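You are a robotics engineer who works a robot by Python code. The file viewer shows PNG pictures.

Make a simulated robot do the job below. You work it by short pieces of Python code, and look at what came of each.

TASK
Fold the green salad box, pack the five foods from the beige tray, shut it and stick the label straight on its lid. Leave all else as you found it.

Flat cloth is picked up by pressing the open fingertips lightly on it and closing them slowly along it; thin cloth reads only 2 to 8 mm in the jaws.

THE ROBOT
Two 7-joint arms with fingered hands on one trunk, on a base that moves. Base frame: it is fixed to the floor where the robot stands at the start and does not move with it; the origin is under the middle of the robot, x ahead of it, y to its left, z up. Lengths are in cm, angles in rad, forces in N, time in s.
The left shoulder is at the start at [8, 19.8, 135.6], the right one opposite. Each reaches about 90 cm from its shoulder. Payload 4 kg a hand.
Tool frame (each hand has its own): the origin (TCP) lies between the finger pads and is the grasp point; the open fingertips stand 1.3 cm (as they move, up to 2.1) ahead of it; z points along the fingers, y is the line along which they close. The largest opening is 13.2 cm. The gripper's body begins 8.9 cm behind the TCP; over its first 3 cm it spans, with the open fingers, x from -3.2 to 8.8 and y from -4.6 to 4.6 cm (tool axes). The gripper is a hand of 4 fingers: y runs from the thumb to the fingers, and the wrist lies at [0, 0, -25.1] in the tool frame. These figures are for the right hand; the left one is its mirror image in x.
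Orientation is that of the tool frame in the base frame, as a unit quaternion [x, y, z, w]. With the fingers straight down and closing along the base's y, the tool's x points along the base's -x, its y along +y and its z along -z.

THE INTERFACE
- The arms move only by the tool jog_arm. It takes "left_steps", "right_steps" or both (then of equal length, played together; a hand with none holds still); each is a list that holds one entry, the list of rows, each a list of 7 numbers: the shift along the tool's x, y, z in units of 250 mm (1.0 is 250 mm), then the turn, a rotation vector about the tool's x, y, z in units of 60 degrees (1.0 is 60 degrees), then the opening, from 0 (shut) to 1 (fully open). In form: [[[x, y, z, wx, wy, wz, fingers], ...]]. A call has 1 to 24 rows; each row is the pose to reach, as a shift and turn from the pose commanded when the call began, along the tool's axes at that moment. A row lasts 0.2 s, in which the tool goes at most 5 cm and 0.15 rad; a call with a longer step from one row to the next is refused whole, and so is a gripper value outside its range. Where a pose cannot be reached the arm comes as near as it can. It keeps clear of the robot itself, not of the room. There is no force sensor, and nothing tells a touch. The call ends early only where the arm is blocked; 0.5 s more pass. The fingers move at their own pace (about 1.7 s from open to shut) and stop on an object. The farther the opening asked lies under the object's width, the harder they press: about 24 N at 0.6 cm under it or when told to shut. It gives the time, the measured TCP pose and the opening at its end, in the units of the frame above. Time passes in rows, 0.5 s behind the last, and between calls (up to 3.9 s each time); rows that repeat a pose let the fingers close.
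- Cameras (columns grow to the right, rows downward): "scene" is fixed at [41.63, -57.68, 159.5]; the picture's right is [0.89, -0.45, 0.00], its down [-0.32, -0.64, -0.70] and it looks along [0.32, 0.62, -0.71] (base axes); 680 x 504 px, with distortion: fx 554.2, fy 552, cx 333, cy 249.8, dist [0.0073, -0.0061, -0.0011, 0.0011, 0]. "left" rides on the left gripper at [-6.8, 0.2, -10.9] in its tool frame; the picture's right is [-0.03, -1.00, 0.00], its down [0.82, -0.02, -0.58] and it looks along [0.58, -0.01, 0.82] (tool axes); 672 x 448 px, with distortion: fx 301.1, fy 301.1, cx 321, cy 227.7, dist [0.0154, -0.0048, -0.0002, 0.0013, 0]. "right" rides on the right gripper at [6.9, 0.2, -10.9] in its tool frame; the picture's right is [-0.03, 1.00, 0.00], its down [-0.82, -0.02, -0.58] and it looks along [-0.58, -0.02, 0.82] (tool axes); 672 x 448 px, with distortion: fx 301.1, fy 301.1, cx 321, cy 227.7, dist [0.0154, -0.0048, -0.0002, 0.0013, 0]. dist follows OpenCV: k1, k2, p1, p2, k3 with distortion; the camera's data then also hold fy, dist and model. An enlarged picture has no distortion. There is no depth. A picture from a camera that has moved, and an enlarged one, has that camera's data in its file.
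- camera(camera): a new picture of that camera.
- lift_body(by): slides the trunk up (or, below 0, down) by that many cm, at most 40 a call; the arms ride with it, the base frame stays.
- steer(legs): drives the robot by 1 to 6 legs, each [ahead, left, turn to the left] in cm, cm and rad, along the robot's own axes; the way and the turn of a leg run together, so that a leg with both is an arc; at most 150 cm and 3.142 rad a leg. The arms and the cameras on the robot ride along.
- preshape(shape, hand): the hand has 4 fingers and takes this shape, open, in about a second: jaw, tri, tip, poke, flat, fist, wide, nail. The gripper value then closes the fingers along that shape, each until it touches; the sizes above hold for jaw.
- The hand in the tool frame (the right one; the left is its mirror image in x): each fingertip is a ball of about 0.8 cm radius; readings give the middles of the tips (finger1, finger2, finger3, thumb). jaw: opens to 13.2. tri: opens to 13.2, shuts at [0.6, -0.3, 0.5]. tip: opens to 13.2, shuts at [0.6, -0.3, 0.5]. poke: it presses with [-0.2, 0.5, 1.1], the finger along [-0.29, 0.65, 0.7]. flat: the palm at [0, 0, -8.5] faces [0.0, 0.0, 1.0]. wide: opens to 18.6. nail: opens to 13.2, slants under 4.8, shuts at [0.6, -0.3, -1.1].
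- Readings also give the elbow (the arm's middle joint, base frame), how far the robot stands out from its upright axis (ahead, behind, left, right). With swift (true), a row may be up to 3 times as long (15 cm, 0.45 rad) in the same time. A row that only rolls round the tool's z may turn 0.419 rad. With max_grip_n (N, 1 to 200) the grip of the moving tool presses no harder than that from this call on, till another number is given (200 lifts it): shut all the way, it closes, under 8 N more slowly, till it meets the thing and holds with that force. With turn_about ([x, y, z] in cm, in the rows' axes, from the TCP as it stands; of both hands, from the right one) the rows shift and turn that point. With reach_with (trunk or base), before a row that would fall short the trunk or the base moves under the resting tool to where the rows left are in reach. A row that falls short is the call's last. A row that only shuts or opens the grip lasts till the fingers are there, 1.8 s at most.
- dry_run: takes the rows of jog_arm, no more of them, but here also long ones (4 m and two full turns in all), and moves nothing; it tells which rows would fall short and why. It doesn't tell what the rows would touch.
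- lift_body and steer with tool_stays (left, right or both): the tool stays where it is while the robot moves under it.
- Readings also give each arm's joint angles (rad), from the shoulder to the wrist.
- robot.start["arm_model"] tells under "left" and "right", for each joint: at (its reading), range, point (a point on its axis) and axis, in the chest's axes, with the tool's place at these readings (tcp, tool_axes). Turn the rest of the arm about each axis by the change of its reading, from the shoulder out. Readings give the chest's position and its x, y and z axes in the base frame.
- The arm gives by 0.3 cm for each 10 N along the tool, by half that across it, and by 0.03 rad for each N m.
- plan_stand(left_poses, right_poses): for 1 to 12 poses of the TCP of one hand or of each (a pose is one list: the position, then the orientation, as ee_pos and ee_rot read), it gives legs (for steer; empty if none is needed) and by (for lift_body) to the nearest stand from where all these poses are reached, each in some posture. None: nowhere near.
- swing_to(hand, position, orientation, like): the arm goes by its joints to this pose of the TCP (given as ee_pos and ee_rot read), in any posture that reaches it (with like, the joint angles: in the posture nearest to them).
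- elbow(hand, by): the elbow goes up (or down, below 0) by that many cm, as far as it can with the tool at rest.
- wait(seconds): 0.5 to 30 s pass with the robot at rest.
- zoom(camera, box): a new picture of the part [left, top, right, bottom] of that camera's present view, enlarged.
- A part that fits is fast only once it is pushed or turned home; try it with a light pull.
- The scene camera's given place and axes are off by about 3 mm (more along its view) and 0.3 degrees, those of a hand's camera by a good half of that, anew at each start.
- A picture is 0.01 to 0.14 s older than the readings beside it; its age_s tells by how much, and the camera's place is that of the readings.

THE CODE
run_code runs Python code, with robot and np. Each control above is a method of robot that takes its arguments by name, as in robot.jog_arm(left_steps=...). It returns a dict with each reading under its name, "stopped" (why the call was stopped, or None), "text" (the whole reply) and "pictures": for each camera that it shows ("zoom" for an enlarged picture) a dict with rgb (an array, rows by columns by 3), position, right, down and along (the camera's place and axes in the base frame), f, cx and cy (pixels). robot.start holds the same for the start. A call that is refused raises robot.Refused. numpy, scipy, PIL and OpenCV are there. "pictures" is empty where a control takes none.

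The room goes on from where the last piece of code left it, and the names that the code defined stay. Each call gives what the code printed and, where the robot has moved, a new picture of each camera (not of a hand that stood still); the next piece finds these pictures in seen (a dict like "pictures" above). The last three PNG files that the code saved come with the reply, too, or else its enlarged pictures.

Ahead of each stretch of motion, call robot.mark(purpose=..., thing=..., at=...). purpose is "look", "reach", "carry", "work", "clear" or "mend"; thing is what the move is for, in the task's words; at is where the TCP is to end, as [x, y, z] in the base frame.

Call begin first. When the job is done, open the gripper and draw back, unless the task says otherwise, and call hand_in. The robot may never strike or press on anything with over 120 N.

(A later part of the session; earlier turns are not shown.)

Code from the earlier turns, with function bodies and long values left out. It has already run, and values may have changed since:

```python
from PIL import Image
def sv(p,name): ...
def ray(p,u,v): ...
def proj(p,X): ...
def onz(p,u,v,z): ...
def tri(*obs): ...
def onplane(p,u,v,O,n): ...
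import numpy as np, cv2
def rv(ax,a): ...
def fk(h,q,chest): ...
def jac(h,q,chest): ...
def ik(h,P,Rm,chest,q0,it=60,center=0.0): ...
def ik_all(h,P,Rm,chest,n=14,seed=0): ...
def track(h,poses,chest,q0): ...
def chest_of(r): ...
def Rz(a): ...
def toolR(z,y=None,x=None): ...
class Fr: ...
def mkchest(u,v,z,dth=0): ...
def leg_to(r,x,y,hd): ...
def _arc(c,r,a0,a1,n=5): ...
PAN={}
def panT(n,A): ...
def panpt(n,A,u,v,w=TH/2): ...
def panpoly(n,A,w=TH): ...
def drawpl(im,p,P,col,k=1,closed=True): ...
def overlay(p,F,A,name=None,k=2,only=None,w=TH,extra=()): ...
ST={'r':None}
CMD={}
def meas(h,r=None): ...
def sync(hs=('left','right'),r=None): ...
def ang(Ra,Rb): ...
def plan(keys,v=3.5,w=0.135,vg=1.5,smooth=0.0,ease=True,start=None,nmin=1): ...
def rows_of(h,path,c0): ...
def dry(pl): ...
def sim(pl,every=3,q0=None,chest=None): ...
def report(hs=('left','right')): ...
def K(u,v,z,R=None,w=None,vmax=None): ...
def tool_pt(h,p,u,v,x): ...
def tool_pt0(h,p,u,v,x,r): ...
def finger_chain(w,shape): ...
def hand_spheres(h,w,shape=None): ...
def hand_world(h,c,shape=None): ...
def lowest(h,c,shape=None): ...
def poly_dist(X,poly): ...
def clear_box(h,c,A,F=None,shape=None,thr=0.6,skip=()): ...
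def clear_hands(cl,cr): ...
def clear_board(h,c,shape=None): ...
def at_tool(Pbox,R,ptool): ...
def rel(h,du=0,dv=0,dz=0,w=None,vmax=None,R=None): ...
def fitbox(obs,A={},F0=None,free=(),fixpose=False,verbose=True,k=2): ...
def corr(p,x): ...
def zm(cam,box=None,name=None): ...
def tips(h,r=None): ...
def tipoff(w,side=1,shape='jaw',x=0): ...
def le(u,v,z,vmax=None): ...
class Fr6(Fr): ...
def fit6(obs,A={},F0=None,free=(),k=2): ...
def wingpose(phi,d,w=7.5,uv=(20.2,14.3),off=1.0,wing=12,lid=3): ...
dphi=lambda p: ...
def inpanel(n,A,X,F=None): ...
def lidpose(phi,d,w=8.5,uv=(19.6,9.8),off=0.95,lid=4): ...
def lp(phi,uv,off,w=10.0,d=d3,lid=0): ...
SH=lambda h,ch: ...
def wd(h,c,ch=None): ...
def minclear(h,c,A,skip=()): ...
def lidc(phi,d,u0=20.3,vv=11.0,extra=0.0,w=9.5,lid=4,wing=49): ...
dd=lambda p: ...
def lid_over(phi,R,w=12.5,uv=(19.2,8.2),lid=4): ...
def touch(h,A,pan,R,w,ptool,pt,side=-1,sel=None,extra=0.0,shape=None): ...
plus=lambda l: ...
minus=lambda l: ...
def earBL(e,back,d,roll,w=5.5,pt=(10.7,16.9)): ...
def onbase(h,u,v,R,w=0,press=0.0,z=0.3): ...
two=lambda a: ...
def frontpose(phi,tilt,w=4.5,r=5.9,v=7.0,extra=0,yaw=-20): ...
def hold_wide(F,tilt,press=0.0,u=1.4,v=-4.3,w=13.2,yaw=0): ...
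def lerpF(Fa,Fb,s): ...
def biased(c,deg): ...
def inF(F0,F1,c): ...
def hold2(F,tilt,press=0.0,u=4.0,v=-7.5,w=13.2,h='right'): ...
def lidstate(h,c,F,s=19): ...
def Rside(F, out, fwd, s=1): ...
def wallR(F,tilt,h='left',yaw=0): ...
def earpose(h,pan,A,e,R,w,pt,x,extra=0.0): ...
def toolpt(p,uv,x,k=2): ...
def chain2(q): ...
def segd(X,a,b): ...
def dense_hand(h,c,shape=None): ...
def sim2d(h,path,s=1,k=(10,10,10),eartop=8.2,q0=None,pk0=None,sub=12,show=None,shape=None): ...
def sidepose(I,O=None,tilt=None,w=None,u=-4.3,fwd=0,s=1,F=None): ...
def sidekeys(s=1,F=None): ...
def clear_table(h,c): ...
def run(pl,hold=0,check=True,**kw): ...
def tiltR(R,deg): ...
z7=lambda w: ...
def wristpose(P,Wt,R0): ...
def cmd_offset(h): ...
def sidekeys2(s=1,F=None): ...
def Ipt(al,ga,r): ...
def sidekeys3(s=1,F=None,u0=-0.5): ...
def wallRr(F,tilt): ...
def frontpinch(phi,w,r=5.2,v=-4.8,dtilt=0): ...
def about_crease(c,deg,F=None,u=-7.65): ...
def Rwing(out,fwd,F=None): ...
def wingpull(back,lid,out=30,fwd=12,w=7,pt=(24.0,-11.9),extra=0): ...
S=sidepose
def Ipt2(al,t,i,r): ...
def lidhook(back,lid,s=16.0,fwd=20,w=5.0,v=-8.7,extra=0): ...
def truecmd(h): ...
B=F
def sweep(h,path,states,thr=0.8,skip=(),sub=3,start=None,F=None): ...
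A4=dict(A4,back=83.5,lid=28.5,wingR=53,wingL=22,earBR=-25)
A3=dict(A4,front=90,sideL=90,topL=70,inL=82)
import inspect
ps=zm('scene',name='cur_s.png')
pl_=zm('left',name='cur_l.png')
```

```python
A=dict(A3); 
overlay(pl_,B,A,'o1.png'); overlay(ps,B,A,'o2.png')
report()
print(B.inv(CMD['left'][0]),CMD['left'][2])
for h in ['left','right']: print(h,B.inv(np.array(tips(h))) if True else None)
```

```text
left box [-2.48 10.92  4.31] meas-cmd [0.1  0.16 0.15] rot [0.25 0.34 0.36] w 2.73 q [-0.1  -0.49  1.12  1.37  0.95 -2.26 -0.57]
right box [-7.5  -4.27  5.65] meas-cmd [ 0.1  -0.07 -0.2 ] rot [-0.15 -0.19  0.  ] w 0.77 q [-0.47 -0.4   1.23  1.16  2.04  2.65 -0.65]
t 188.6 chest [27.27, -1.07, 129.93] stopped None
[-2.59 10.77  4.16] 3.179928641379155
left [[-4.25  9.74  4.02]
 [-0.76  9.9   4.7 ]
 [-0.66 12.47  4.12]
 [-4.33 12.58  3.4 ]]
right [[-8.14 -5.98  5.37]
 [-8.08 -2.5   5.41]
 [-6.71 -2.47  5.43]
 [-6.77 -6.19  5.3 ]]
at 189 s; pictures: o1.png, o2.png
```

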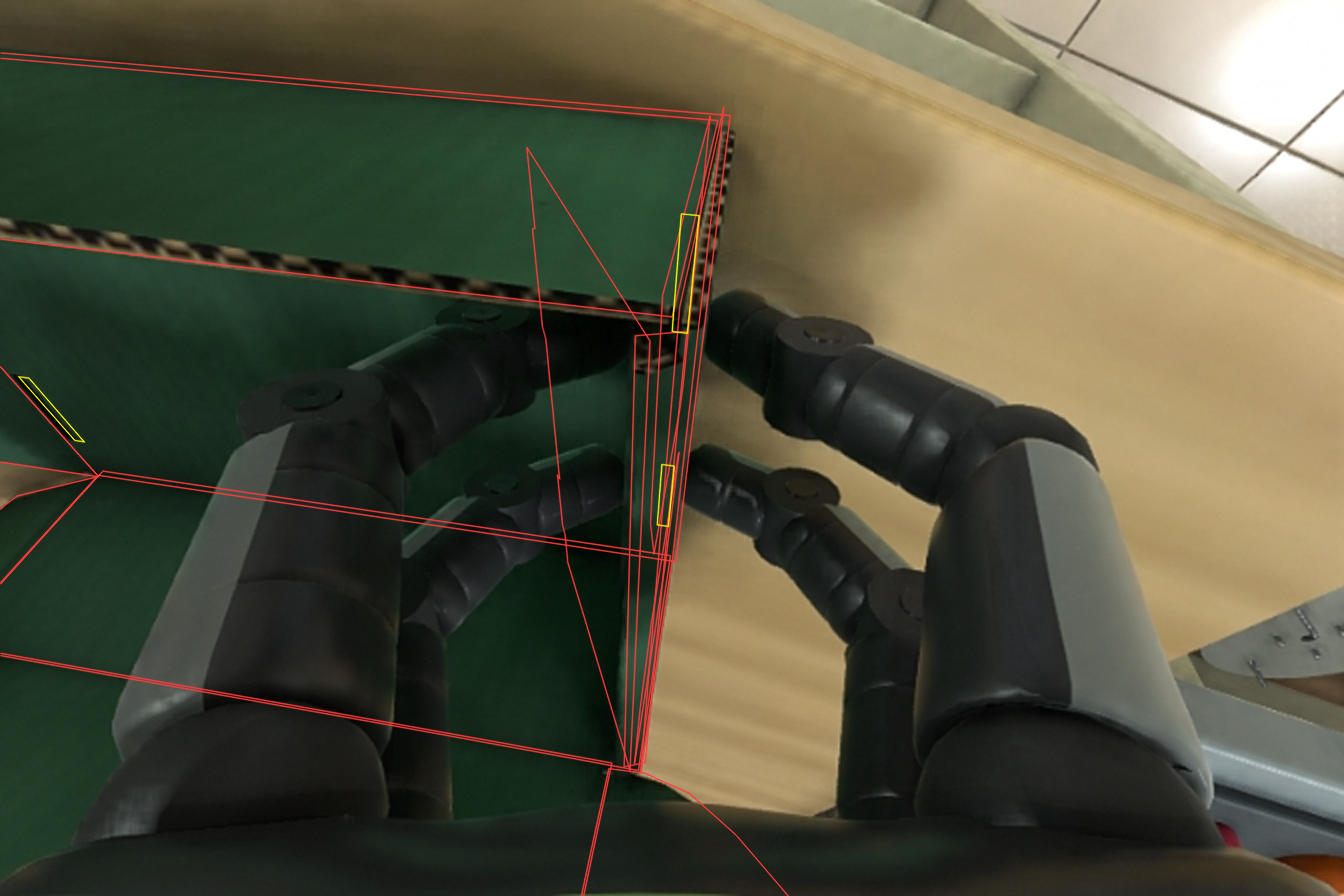

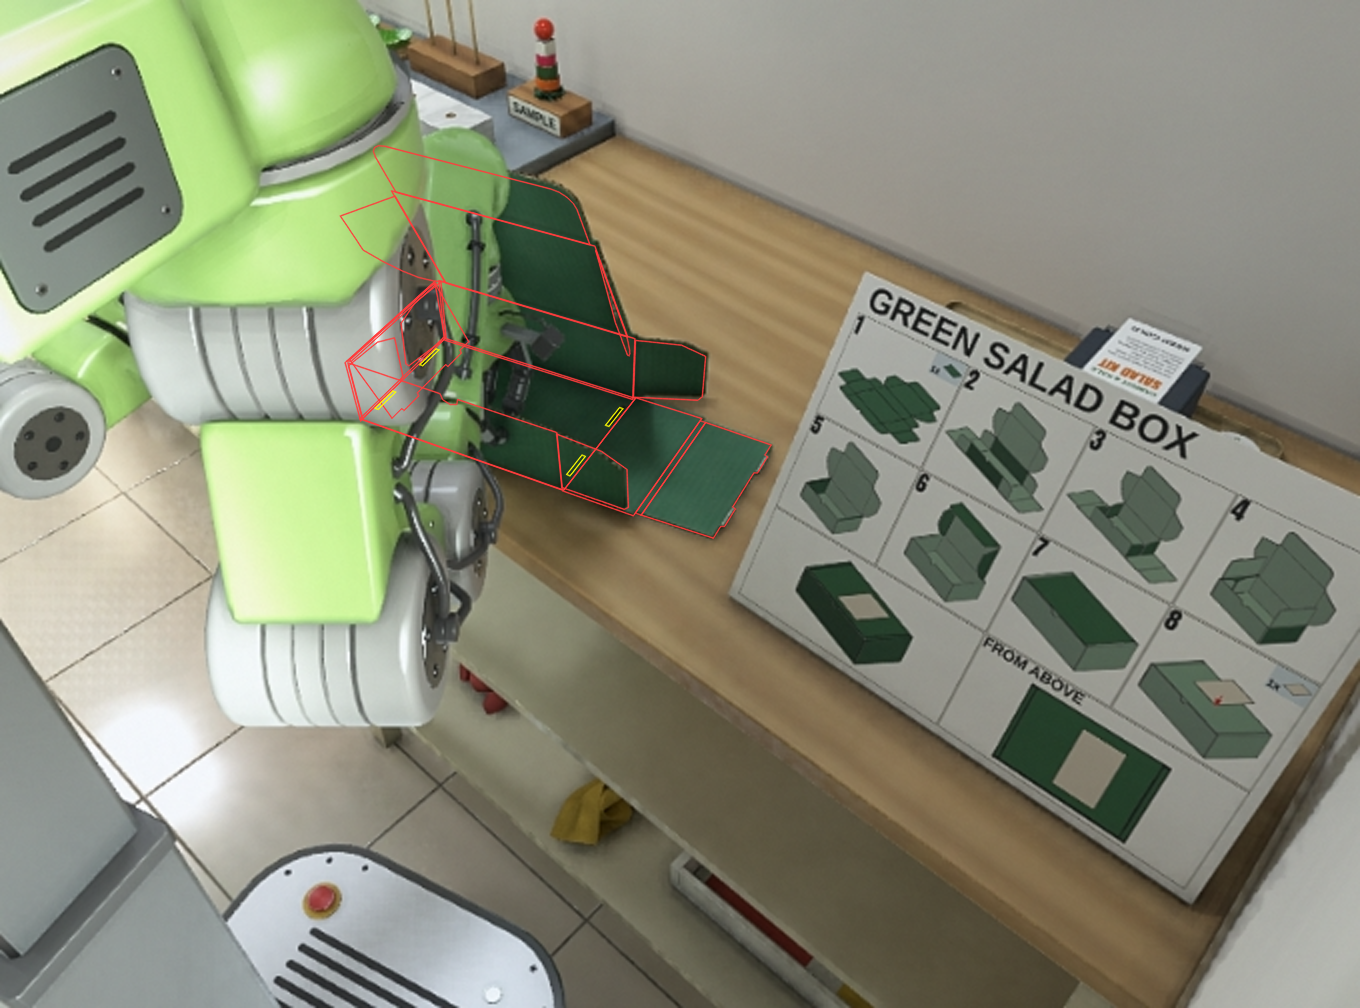

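```python
B1=Fr(B.p(0.1,-0.15,0),B.th); B=B1
k1=S(Ipt(90,171,4.9),(13.0,2.9),u=-2.5,fwd=10)
Rq=Rside(B,0,10)
k2=(B.p(-2.5,11.55,3.3),Rq,1.0)
k3=(B.p(-2.5,11.6,3.2),Rq,0.0)
for k in (k1,k2,k3): print(B.inv(k[0]),k[2],wd('left',k))
pl=plan({'left':[k1,k2,k3]},v=1.0,vg=0.6)
print(len(pl['left']) if isinstance(pl,dict) else pl)
print(dry(pl))
```

```text
[-2.59 11.41  3.51] 1.6615862713637997 38.70647301598912
[-2.5  11.55  3.3 ] 1.0 39.12581054989239
[-2.5 11.6  3.2] 0.0 39.162546008948
7
every row is in reach
left fingertips at the last pose, as now bent (base frame): [[56.0, 34.9, 86.7], [58.9, 37.0, 87.3], [57.4, 39.1, 87.1], [54.3, 37.1, 86.5]]
at 189 s; pictures: scene
```

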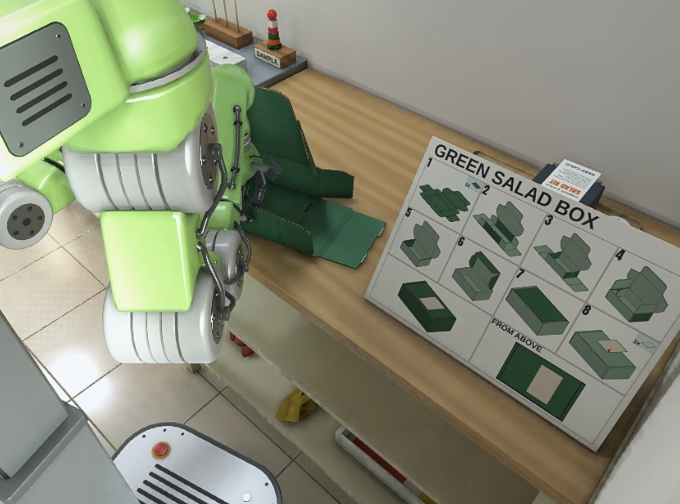

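```python
robot.mark(purpose='work',thing='left inner wall of the salad box: press it out so the tabs click in',at=list(map(float,k3[0])))
r=run(pl,hold=2)
print(ST['r']['text'][:1500])
report()
print(B.inv(np.array(tips('left'))))
```

```text
left box [-2.52 11.47  3.6 ] meas-cmd [-0.02 -0.13  0.4 ] rot [-0.09 -0.27  0.2 ] w 2.18 q [-0.2  -0.46  1.09  1.36  0.78 -2.27 -0.54]
right box [-7.71 -3.89  5.71] meas-cmd [-0.01  0.16 -0.14] rot [-0.05 -0.14  0.  ] w 0.81 q [-0.47 -0.39  1.22  1.16  2.04  2.65 -0.65]
t 190.7 chest [27.14, -1.37, 129.79] stopped None
clock: 190.7
left_ee_pos: [56.89, 36.71, 87.55]
left_ee_rot: [0.943, 0.32, 0.085, -0.028]
left_gripper_width: 2.18
left_shape: jaw
left_fingertips: [[-1.79, 0.63, 0.05], [1.83, 0.66, 0.08], [1.82, -1.15, 0.2], [-1.99, -1.31, 0.18]]
left_joint angles: [-0.201, -0.464, 1.091, 1.356, 0.784, -2.272, -0.541]
left_elbow: [26.75, 21.61, 103.32]
right_ee_pos: [62.06, 21.35, 89.66]
right_ee_rot: [0.896, -0.444, -0.001, 0.003]
right_gripper_width: 0.81
right_shape: jaw
right_fingertips: [[1.73, 0.51, 0.22], [-1.77, 0.58, 0.24], [-1.81, -0.89, 0.24], [1.92, -0.73, 0.35]]
right_joint angles: [-0.471, -0.393, 1.223, 1.159, 2.039, 2.648, -0.646]
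right_elbow: [49.01, -4.81, 105.92]
left joints allow a turn about the tool's z of: [2.618, -3.665]
trunk travel left (down, up): [-70.9, 13.1]
robot x, y, heading: [27.27, -1.24, 0.634]
stands out: [49.3, 27.5, 27.7, 30.4]
chest position: [27.14, -1.37, 129.79]
chest axes: [[0.8052, 0.593, 0.0], [-0.593, 0.8052, 0.0002], [0.0002, -0.0002, 1.0]]
left box [-2.52 11.47  3.6 ] meas-cmd [-0.02 -0.13  0.4 ] rot [-0.09 -0.27  0.2 ] w 2.18 q [-0.2  -0.46  1.09  1.36  0.78 -2.27 -0.54]
right box [-7.71 -3.89  5.71] meas-cmd [-0.01  0.16 -0.14] rot [-0.05 -0.14  0.  ] w 0.81 q [-0.47 -0.39  1.22  1.16  2.04  2.65 -0.65]
t 190.7 chest [27.14, -1.37, 129.79] stopped None
[[-4.27 10.83  3.23]
 [-0.7  10.81  3.85]
 [-0.7  12.62  3.73]
 [-4.45 12.77  3.07]]
at 191 s; pictures: scene, left
```

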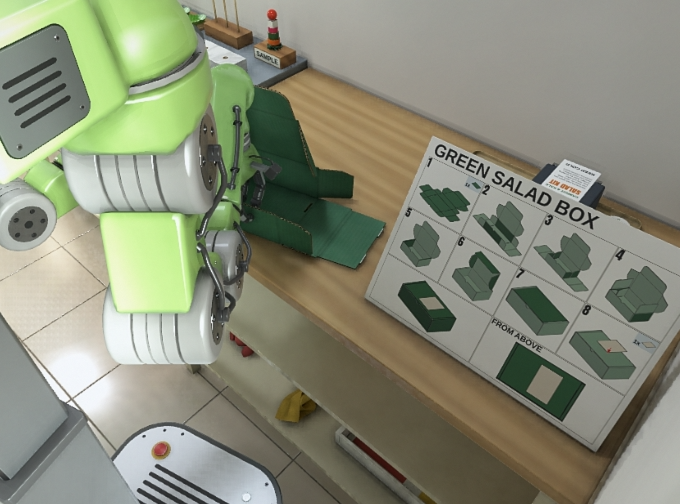

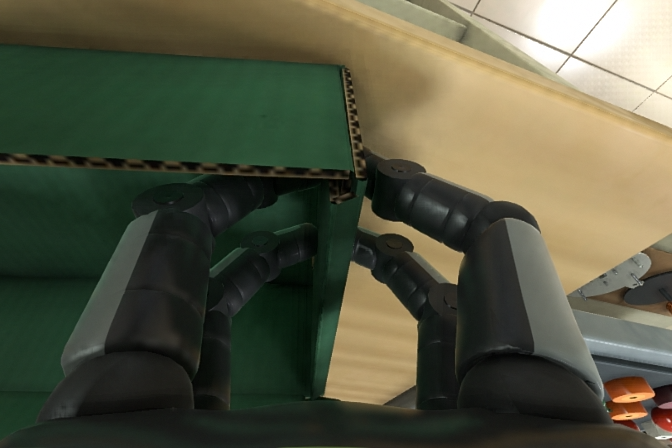

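```python
p1=zm('left',[240,120,420,240],'z1.png'); p2=zm('right',[200,310,380,448],'z2.png'); p3=zm('left',[240,300,420,420],'z3.png')
```

```text
at 191 s; pictures: z1.png, z2.png, z3.png
```

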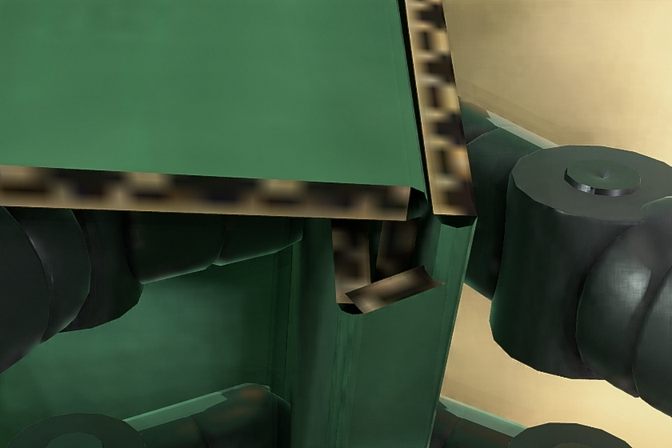

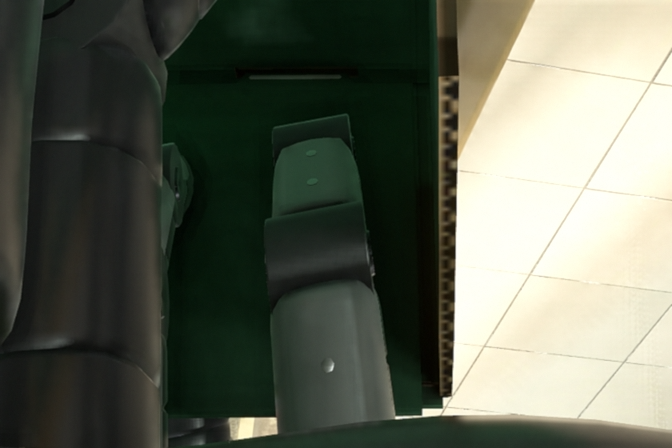

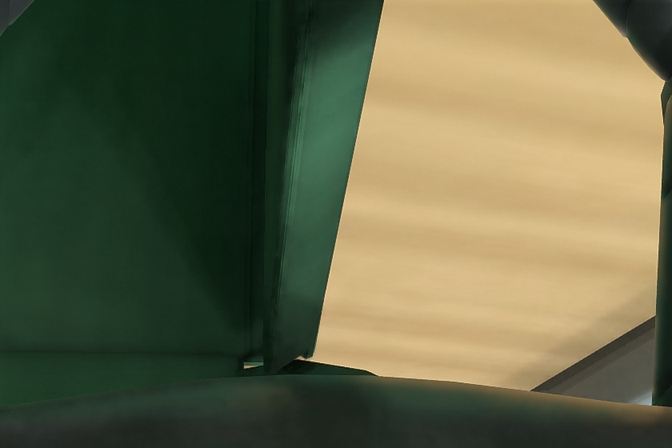

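```python
def bright(p,name,g=0.5,k=1):
    a=np.asarray(p['rgb']).astype(float)/255; a=(np.clip(a*k,0,1)**g*255).astype('uint8'); Image.fromarray(a).save(name)
p2=zm('right',[230,300,335,370]); bright(p2,'z2.png',0.45,1.5)
p1=zm('left',[300,150,390,210]); bright(p1,'z1.png',0.6,1.2)
pl_=zm('left'); 
A=dict(A3,topL=60,inL=120)
overlay(pl_,B,A,'o1.png')
```

```text
at 191 s; pictures: z2.png, z1.png, o1.png
```

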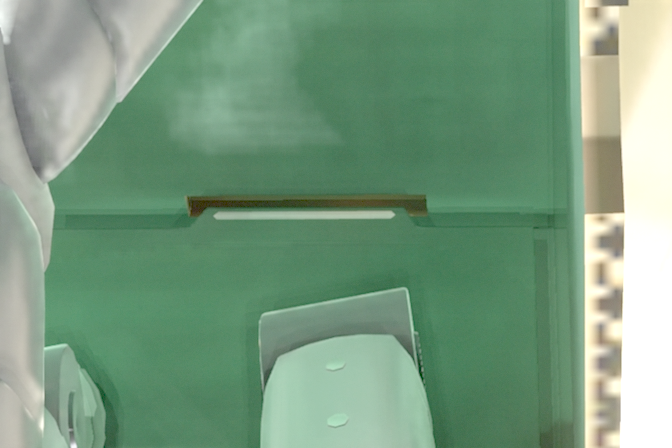

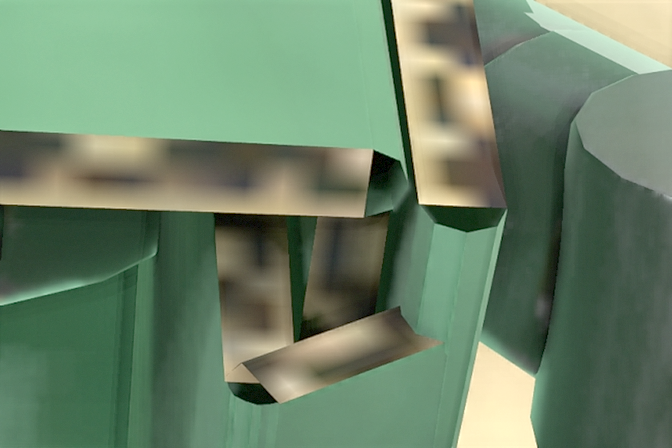

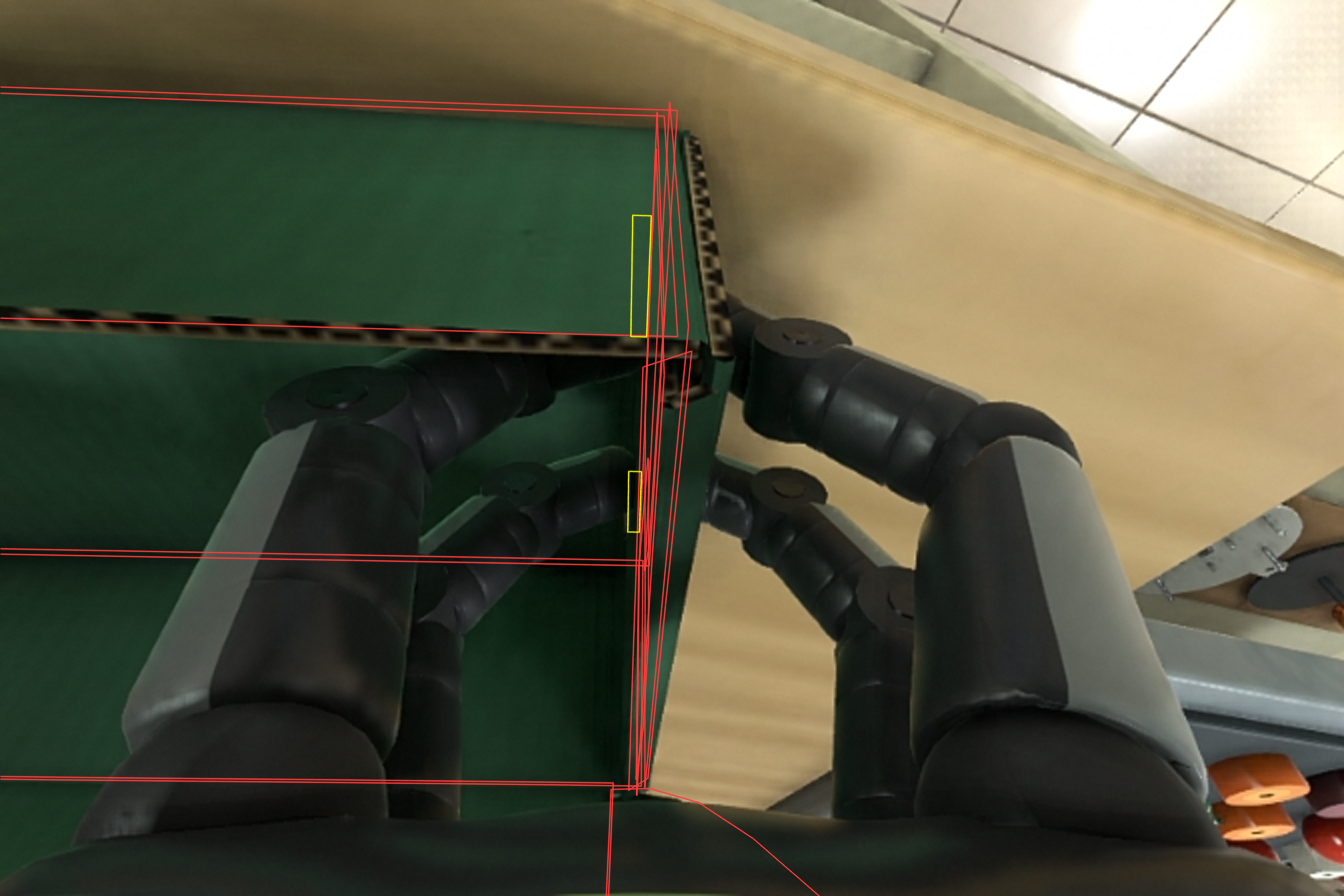

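```python
obs=[(pl_,'front',(-15.1,11.83,0.0),(700,338)),(pl_,'sideL',(-7.75,12.07,0.0),(692,132)),(pl_,'sideL',(-7.75,19.7,0.0),(732,355))]
def on_u(p,px,py,u,F=None):
    F=F or B; o,d=ray(p,px,py); o_=F.inv(o); d_=F.R.T@d; t=(u-o_[0])/d_[0]; return o_+t*d_
print('cam',B.inv(pl_['position']))
for uu in (-7.35,-7.1):
  for nm,pts in dict(strip=[(243,363),(278,402),(437,343),(400,307)],inner=[(216,213),(288,215),(225,382),(293,345)],outer=[(420,205),(505,208)],front=[(372,150),(365,217),(0,132),(0,204)]).items():
    print(uu,nm,[np.round(on_u(p1,x,y,uu if nm in('strip','inner') else uu-0.4)[1:],2).tolist() for x,y in pts])
for nm,(x,y) in dict(slotA=(188,196),slotB=(426,195),slotC=(190,216),slotD=(427,214),tabA=(208,208),tabB=(403,207)).items():
    print(nm,B.inv(onz(p2,x,y,B.o[2]+0.3)))
print(B.inv(p2['position']))
```

```text
cam [-11.26  11.37  13.13]
-7.35 strip [[11.69, 8.46], [11.78, 8.62], [12.23, 8.36], [12.14, 8.21]]
-7.35 inner [[11.63, 7.79], [11.84, 7.79], [11.64, 8.55], [11.83, 8.38]]
-7.35 outer [[12.14, 8.28], [12.36, 8.29]]
-7.35 front [[12.03, 8.04], [11.99, 8.34], [11.02, 8.0], [11.04, 8.32]]
-7.1 strip [[11.71, 8.17], [11.81, 8.33], [12.28, 8.06], [12.18, 7.89]]
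-7.1 inner [[11.65, 7.45], [11.87, 7.45], [11.66, 8.25], [11.86, 8.08]]
-7.1 outer [[12.2, 7.94], [12.43, 7.94]]
-7.1 front [[12.08, 7.67], [12.04, 8.0], [11.0, 7.63], [11.02, 7.98]]
slotA [-1.84 11.58  0.3 ]
slotB [-5.11 11.67  0.3 ]
slotC [-1.8  12.03  0.3 ]
slotD [-5.09 12.09  0.3 ]
tabA [-2.08 11.86  0.3 ]
tabB [-4.77 11.92  0.3 ]
[ -7.81 -10.97  16.68]
at 191 s; pictures: none, as the robot has not moved
```

```python
B=Fr(B.p(0.45,0.35,0),B.th)
pz=zm('scene',[230,70,410,280]); A=dict(A3,topL=60,inL=120)
overlay(pz,B,A,'o2.png'); print(pz['rgb'].shape)
pr_=zm('right'); overlay(pr_,B,A,'o1.png')
```

```text
(507, 680, 3)
at 191 s; pictures: o2.png, o1.png
```

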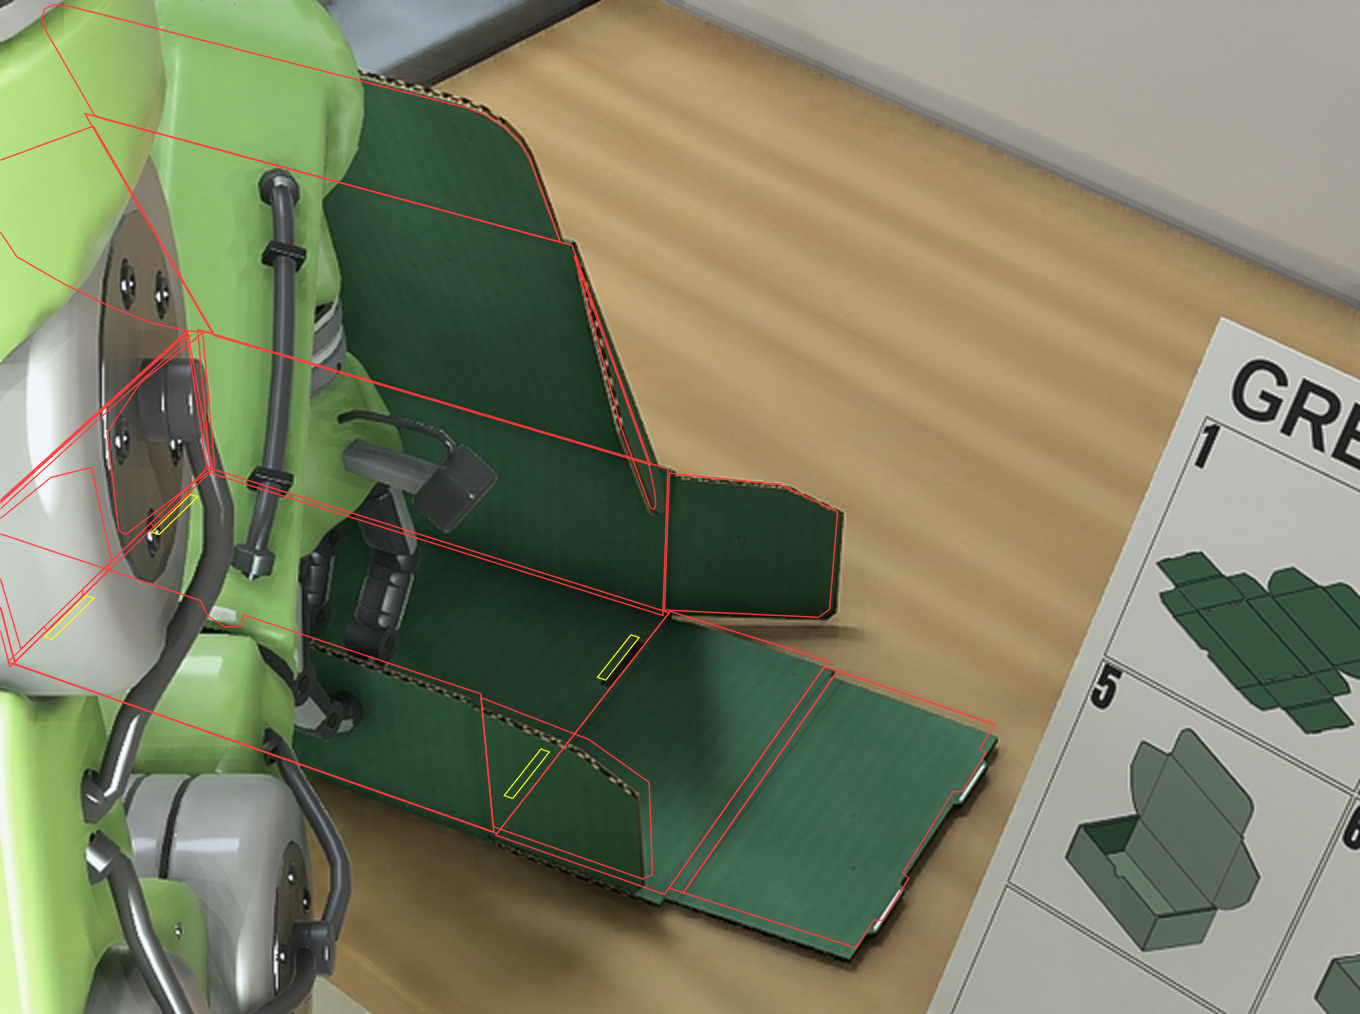

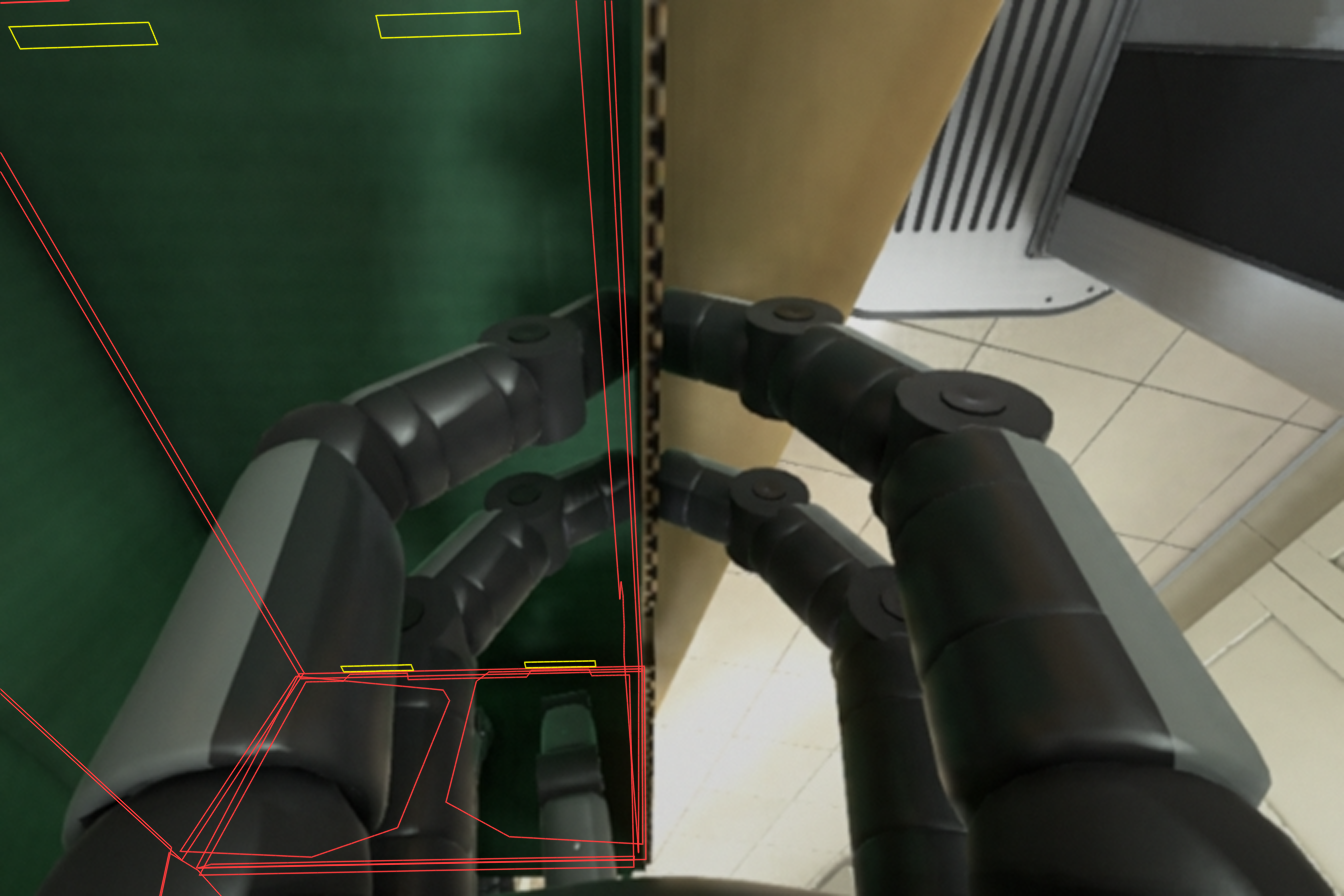

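```python
obs=[(pz,'inR',(7.1,-27.67),(997,736)),(pz,'inR',(-7.1,-27.67),(849,960)),(pz,'sideR',(-7.75,-19.7),(659,902)),(pz,'sideR',(7.75,-19.7),(832,676)),
     (pz,'earBR',(13.4,-19.05),(843,512)),(pz,'earBR',(14.6,-16.5),(786,485)),(pz,'earBR',(7.95,-18.6),(824,618)),(pz,'back',(15.1,-11.83),(672,470)),(pz,'lid',(30.05,-11.0),(573,241)),
     (pz,'earFR',(-13.4,-19.05),(639,792))]
F,AA=fitbox(obs,A,B,free=('back','earBR','lid','front'))
overlay(pz,F,AA,'o2.png')
```

```text
pose [66.11 29.53 83.95] 35.78 deg in old frame [ 0.02 -0.18  0.  ] {'back': np.float64(82.8), 'earBR': np.float64(-30.6), 'lid': np.float64(28.3), 'front': np.float64(88.1)} res [0.07 0.05 0.05 0.26 0.02 0.06 0.06 0.16 0.23 0.04]
at 191 s; pictures: o2.png
```

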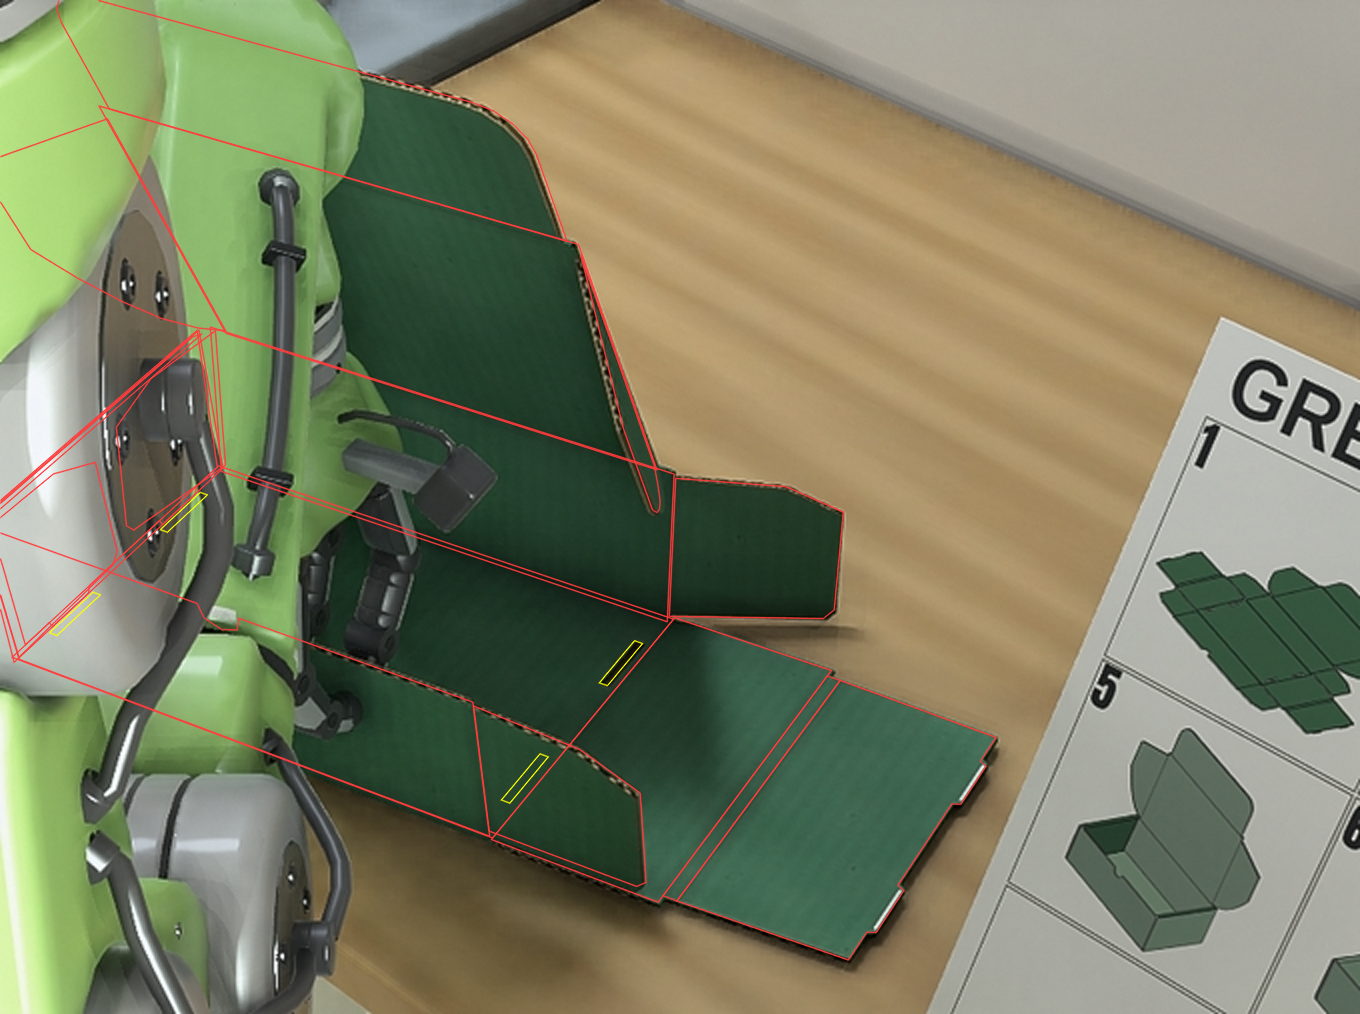

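```python
B=F; A3.update(AA); A3.update(topL=60,inL=120)
k=rel('left',0,0,-0.9)
pl=plan({'left':[k]},v=0.4)
robot.mark(purpose='work',thing='left inner wall of the salad box: press it down so the tabs click in',at=list(map(float,k[0])))
r=run(pl)
print(B.inv(np.array(tips('left'))))
p2=zm('right',[230,300,335,370]); bright(p2,'z2.png',0.45,1.5)
p1=zm('left',[290,150,410,230]); bright(p1,'z1.png',0.6,1.2)
```

```text
left box [-3.31 11.2   3.44] meas-cmd [-0.05 -0.15  1.14] rot [ 0.07 -0.56  0.21] w 2.24 q [-0.2  -0.46  1.08  1.36  0.77 -2.26 -0.55]
right box [-8.11 -4.26  5.76] meas-cmd [-0.05  0.18 -0.09] rot [-0.09 -0.3   0.  ] w 0.81 q [-0.47 -0.39  1.22  1.16  2.04  2.65 -0.65]
t 191.7 chest [27.03, -1.34, 129.92] stopped None
[[-5.16 10.7   3.08]
 [-1.52 10.65  3.81]
 [-1.52 12.4   3.58]
 [-5.18 12.47  3.01]]
at 192 s; pictures: scene, z2.png, z1.png
```

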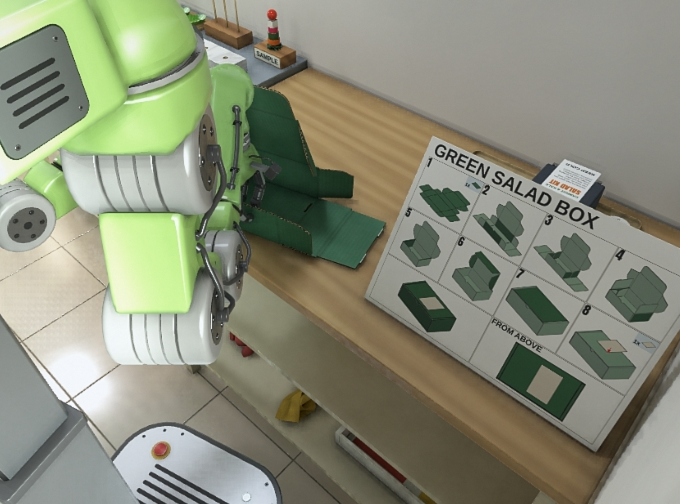

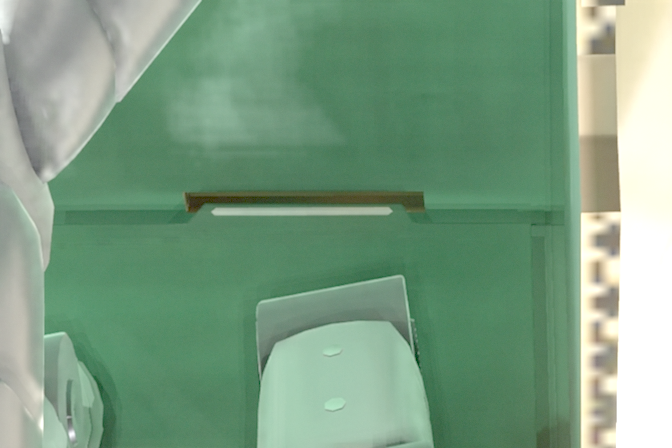

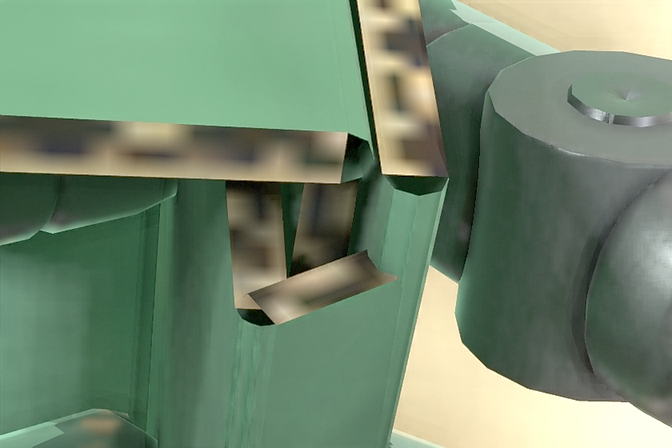

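```python
p3=zm('left',[270,215,375,285]); bright(p3,'z3.png',0.45,2.0)
p4=zm('left',[270,330,375,400+5]); bright(p4,'z4.png',0.45,2.0)
p5=zm('right',[255,322,311,352]); bright(p5,'z5.png',0.5,2.0)
for uu in (-7.35,):
  for nm,pts in dict(strip=[(249,292),(274,324),(397,277),(366,251)],inner=[(226,181),(281,182),(235,310),(287,275)],ear=[(305,184),(356,183),(292,274),(349,254)],outer=[(382,175),(447,177)],front=[(347,133),(343,183),(0,116),(0,171)]).items():
    print(uu,nm,[np.round(on_u(p1,x,y,uu if nm in('strip','inner','ear') else uu-0.4)[1:],2).tolist() for x,y in pts])
```

```text
-7.35 strip [[11.39, 7.38], [11.49, 7.58], [12.05, 7.24], [11.92, 7.07]]
-7.35 inner [[11.3, 6.6], [11.56, 6.59], [11.33, 7.5], [11.56, 7.26]]
-7.35 ear [[11.67, 6.6], [11.91, 6.57], [11.58, 7.25], [11.84, 7.09]]
-7.35 outer [[11.94, 7.04], [12.22, 7.03]]
-7.35 front [[11.81, 6.74], [11.76, 7.11], [10.28, 6.74], [10.31, 7.14]]
at 192 s; pictures: z3.png, z4.png, z5.png
```

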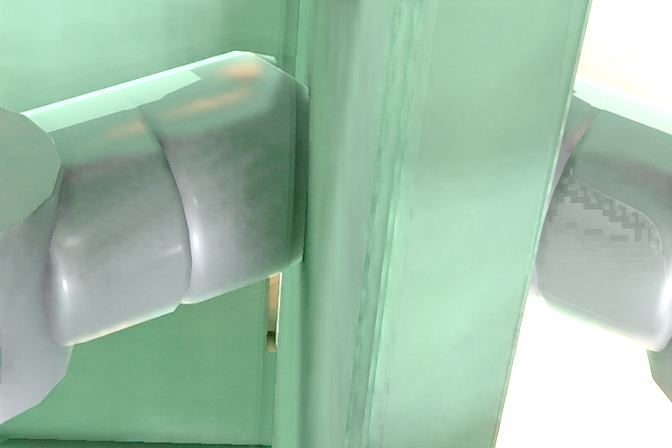

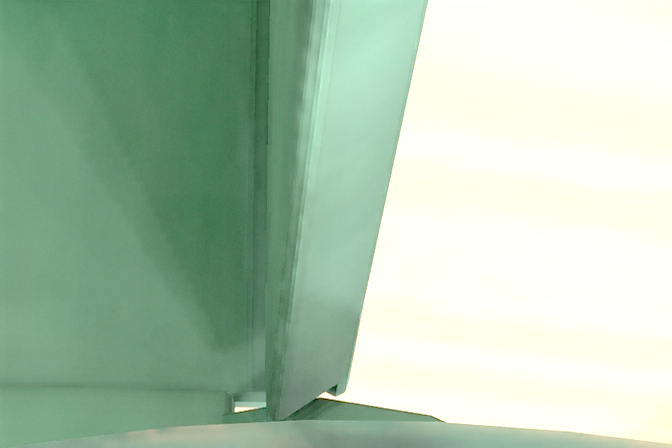

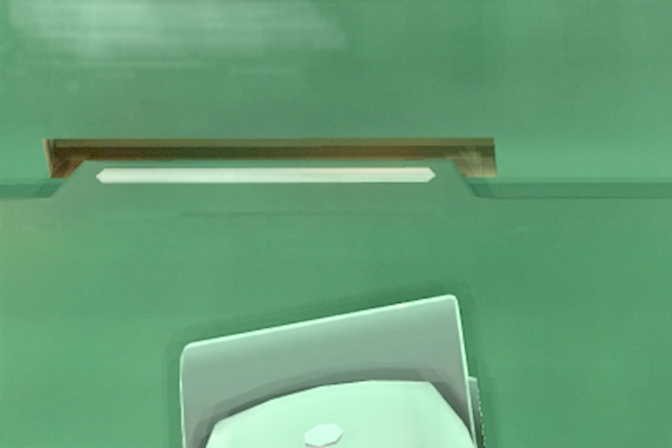

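```python
hw=hand_world('right',CMD['right']); print(type(hw),len(hw))
for x in hw: print(np.shape(x))
P,rad,lab=hw[:3]
c=CMD['right']; Pt=(P-c[0])@c[1]
import collections
d=collections.OrderedDict()
for p,r_,l in zip(Pt,rad,lab): d.setdefault(l,[]).append((np.round(p,1).tolist(),round(float(r_),2)))
for l in d: print(l,len(d[l]),d[l][:9])
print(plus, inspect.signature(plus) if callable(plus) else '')
for h in ['left','right']:
    print(h,[(j['range']) for j in robot.start['arm_model'][h]['joints']] if 'joints' in robot.start['arm_model'][h] else robot.start['arm_model'][h])
print(panT('wingR',A3))
import dis
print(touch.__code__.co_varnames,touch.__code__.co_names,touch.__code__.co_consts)
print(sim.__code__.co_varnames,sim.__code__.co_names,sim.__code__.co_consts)
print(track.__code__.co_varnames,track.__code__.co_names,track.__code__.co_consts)
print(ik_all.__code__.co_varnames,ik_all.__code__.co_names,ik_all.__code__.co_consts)
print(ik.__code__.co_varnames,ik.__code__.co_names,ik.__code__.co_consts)
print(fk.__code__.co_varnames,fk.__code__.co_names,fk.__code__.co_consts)
```

```text
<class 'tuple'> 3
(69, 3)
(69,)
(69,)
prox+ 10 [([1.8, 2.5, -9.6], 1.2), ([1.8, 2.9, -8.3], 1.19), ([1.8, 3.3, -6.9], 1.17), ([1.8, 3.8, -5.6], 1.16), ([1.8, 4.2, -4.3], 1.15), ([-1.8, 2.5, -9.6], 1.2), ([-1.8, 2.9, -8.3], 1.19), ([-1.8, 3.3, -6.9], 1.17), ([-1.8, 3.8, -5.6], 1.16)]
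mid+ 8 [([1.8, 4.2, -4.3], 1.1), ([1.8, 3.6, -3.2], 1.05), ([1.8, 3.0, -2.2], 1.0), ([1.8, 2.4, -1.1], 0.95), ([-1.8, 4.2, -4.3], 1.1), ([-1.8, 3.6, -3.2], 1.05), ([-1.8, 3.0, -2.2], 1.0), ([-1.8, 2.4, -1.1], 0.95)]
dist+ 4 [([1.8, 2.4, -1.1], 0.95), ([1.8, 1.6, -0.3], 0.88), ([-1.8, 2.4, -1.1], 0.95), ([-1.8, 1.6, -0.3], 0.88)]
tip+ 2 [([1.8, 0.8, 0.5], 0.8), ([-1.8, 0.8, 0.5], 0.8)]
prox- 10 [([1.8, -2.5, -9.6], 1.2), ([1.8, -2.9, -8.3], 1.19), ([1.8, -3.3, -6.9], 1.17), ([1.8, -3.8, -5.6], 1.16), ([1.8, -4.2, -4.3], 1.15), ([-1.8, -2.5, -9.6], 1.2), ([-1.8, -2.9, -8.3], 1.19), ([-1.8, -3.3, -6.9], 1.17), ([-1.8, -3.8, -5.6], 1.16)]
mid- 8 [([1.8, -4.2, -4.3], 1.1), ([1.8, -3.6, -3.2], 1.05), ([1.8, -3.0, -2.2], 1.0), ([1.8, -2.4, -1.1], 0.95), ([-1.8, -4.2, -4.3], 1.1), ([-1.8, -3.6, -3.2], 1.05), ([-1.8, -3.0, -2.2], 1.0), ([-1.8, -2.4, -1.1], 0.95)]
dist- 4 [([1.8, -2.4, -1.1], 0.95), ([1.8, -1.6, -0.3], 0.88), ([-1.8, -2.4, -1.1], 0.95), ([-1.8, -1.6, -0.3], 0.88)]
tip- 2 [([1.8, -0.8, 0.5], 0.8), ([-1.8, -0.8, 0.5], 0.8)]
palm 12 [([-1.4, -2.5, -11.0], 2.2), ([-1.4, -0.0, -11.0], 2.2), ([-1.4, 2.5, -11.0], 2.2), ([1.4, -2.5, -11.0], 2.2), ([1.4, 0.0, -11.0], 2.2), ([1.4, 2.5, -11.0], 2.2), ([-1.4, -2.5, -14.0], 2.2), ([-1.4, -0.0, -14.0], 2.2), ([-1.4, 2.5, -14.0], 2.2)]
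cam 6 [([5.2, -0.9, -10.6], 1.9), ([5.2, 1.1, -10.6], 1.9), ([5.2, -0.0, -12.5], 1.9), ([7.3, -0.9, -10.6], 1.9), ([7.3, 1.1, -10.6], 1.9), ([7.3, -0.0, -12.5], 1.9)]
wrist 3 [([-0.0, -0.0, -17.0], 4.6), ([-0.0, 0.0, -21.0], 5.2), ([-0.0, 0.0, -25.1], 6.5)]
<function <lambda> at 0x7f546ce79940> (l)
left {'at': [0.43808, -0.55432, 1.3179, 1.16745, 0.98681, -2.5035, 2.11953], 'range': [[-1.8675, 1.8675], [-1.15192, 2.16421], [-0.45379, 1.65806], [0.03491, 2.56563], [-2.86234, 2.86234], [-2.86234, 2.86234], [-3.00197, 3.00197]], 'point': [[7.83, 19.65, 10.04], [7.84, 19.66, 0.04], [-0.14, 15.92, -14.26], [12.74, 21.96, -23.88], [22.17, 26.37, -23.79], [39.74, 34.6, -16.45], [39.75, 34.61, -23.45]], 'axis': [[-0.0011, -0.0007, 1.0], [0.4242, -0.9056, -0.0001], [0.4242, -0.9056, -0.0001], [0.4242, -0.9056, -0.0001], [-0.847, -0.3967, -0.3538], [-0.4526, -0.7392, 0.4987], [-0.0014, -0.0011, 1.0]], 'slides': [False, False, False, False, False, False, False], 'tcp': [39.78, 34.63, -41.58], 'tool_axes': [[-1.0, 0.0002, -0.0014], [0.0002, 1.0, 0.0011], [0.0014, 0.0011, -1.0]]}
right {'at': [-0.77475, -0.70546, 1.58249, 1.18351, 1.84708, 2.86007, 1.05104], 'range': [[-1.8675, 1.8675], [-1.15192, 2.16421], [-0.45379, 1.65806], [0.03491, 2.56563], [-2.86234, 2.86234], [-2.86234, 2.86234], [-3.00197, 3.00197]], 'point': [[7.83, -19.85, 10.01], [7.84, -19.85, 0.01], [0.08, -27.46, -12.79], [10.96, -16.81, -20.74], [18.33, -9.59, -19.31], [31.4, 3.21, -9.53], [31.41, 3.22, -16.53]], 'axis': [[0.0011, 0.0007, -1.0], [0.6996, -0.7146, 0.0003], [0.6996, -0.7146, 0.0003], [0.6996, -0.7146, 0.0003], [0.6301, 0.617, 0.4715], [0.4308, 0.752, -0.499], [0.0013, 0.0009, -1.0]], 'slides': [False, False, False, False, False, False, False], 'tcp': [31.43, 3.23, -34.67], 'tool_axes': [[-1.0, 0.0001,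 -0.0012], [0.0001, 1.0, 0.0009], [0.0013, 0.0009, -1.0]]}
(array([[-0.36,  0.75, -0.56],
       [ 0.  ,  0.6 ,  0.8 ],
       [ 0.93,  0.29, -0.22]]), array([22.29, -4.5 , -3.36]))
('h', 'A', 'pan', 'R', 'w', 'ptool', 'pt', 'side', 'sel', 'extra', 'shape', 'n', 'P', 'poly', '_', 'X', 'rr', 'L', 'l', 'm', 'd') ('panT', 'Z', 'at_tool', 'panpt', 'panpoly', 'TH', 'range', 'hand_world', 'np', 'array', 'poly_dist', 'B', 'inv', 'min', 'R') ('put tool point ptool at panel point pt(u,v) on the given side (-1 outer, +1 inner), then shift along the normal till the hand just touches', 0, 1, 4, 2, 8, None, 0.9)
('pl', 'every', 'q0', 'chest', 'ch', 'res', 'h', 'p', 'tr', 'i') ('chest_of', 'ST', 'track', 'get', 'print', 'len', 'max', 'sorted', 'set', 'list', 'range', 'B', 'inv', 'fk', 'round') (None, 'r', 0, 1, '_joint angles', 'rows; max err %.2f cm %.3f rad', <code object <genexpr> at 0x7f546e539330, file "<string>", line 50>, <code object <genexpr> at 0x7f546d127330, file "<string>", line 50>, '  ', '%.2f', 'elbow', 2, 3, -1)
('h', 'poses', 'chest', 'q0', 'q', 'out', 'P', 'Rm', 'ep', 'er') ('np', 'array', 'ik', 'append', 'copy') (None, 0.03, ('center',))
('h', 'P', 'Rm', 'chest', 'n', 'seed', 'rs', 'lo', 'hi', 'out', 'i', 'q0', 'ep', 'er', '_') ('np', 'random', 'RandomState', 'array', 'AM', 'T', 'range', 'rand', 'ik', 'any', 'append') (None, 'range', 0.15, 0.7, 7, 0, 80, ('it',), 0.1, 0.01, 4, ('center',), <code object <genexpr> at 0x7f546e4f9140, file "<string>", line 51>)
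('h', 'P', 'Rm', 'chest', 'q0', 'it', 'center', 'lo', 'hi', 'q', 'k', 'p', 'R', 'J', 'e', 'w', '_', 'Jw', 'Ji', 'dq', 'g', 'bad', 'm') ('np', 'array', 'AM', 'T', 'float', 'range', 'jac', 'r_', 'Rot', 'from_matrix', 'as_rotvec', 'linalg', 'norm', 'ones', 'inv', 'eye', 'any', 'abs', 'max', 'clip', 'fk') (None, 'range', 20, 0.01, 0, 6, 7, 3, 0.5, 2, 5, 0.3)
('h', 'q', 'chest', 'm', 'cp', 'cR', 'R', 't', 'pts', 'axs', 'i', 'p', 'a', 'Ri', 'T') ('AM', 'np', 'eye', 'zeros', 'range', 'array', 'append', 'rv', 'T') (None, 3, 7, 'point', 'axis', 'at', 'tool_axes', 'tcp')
at 192 s; pictures: none, as the robot has not moved
```

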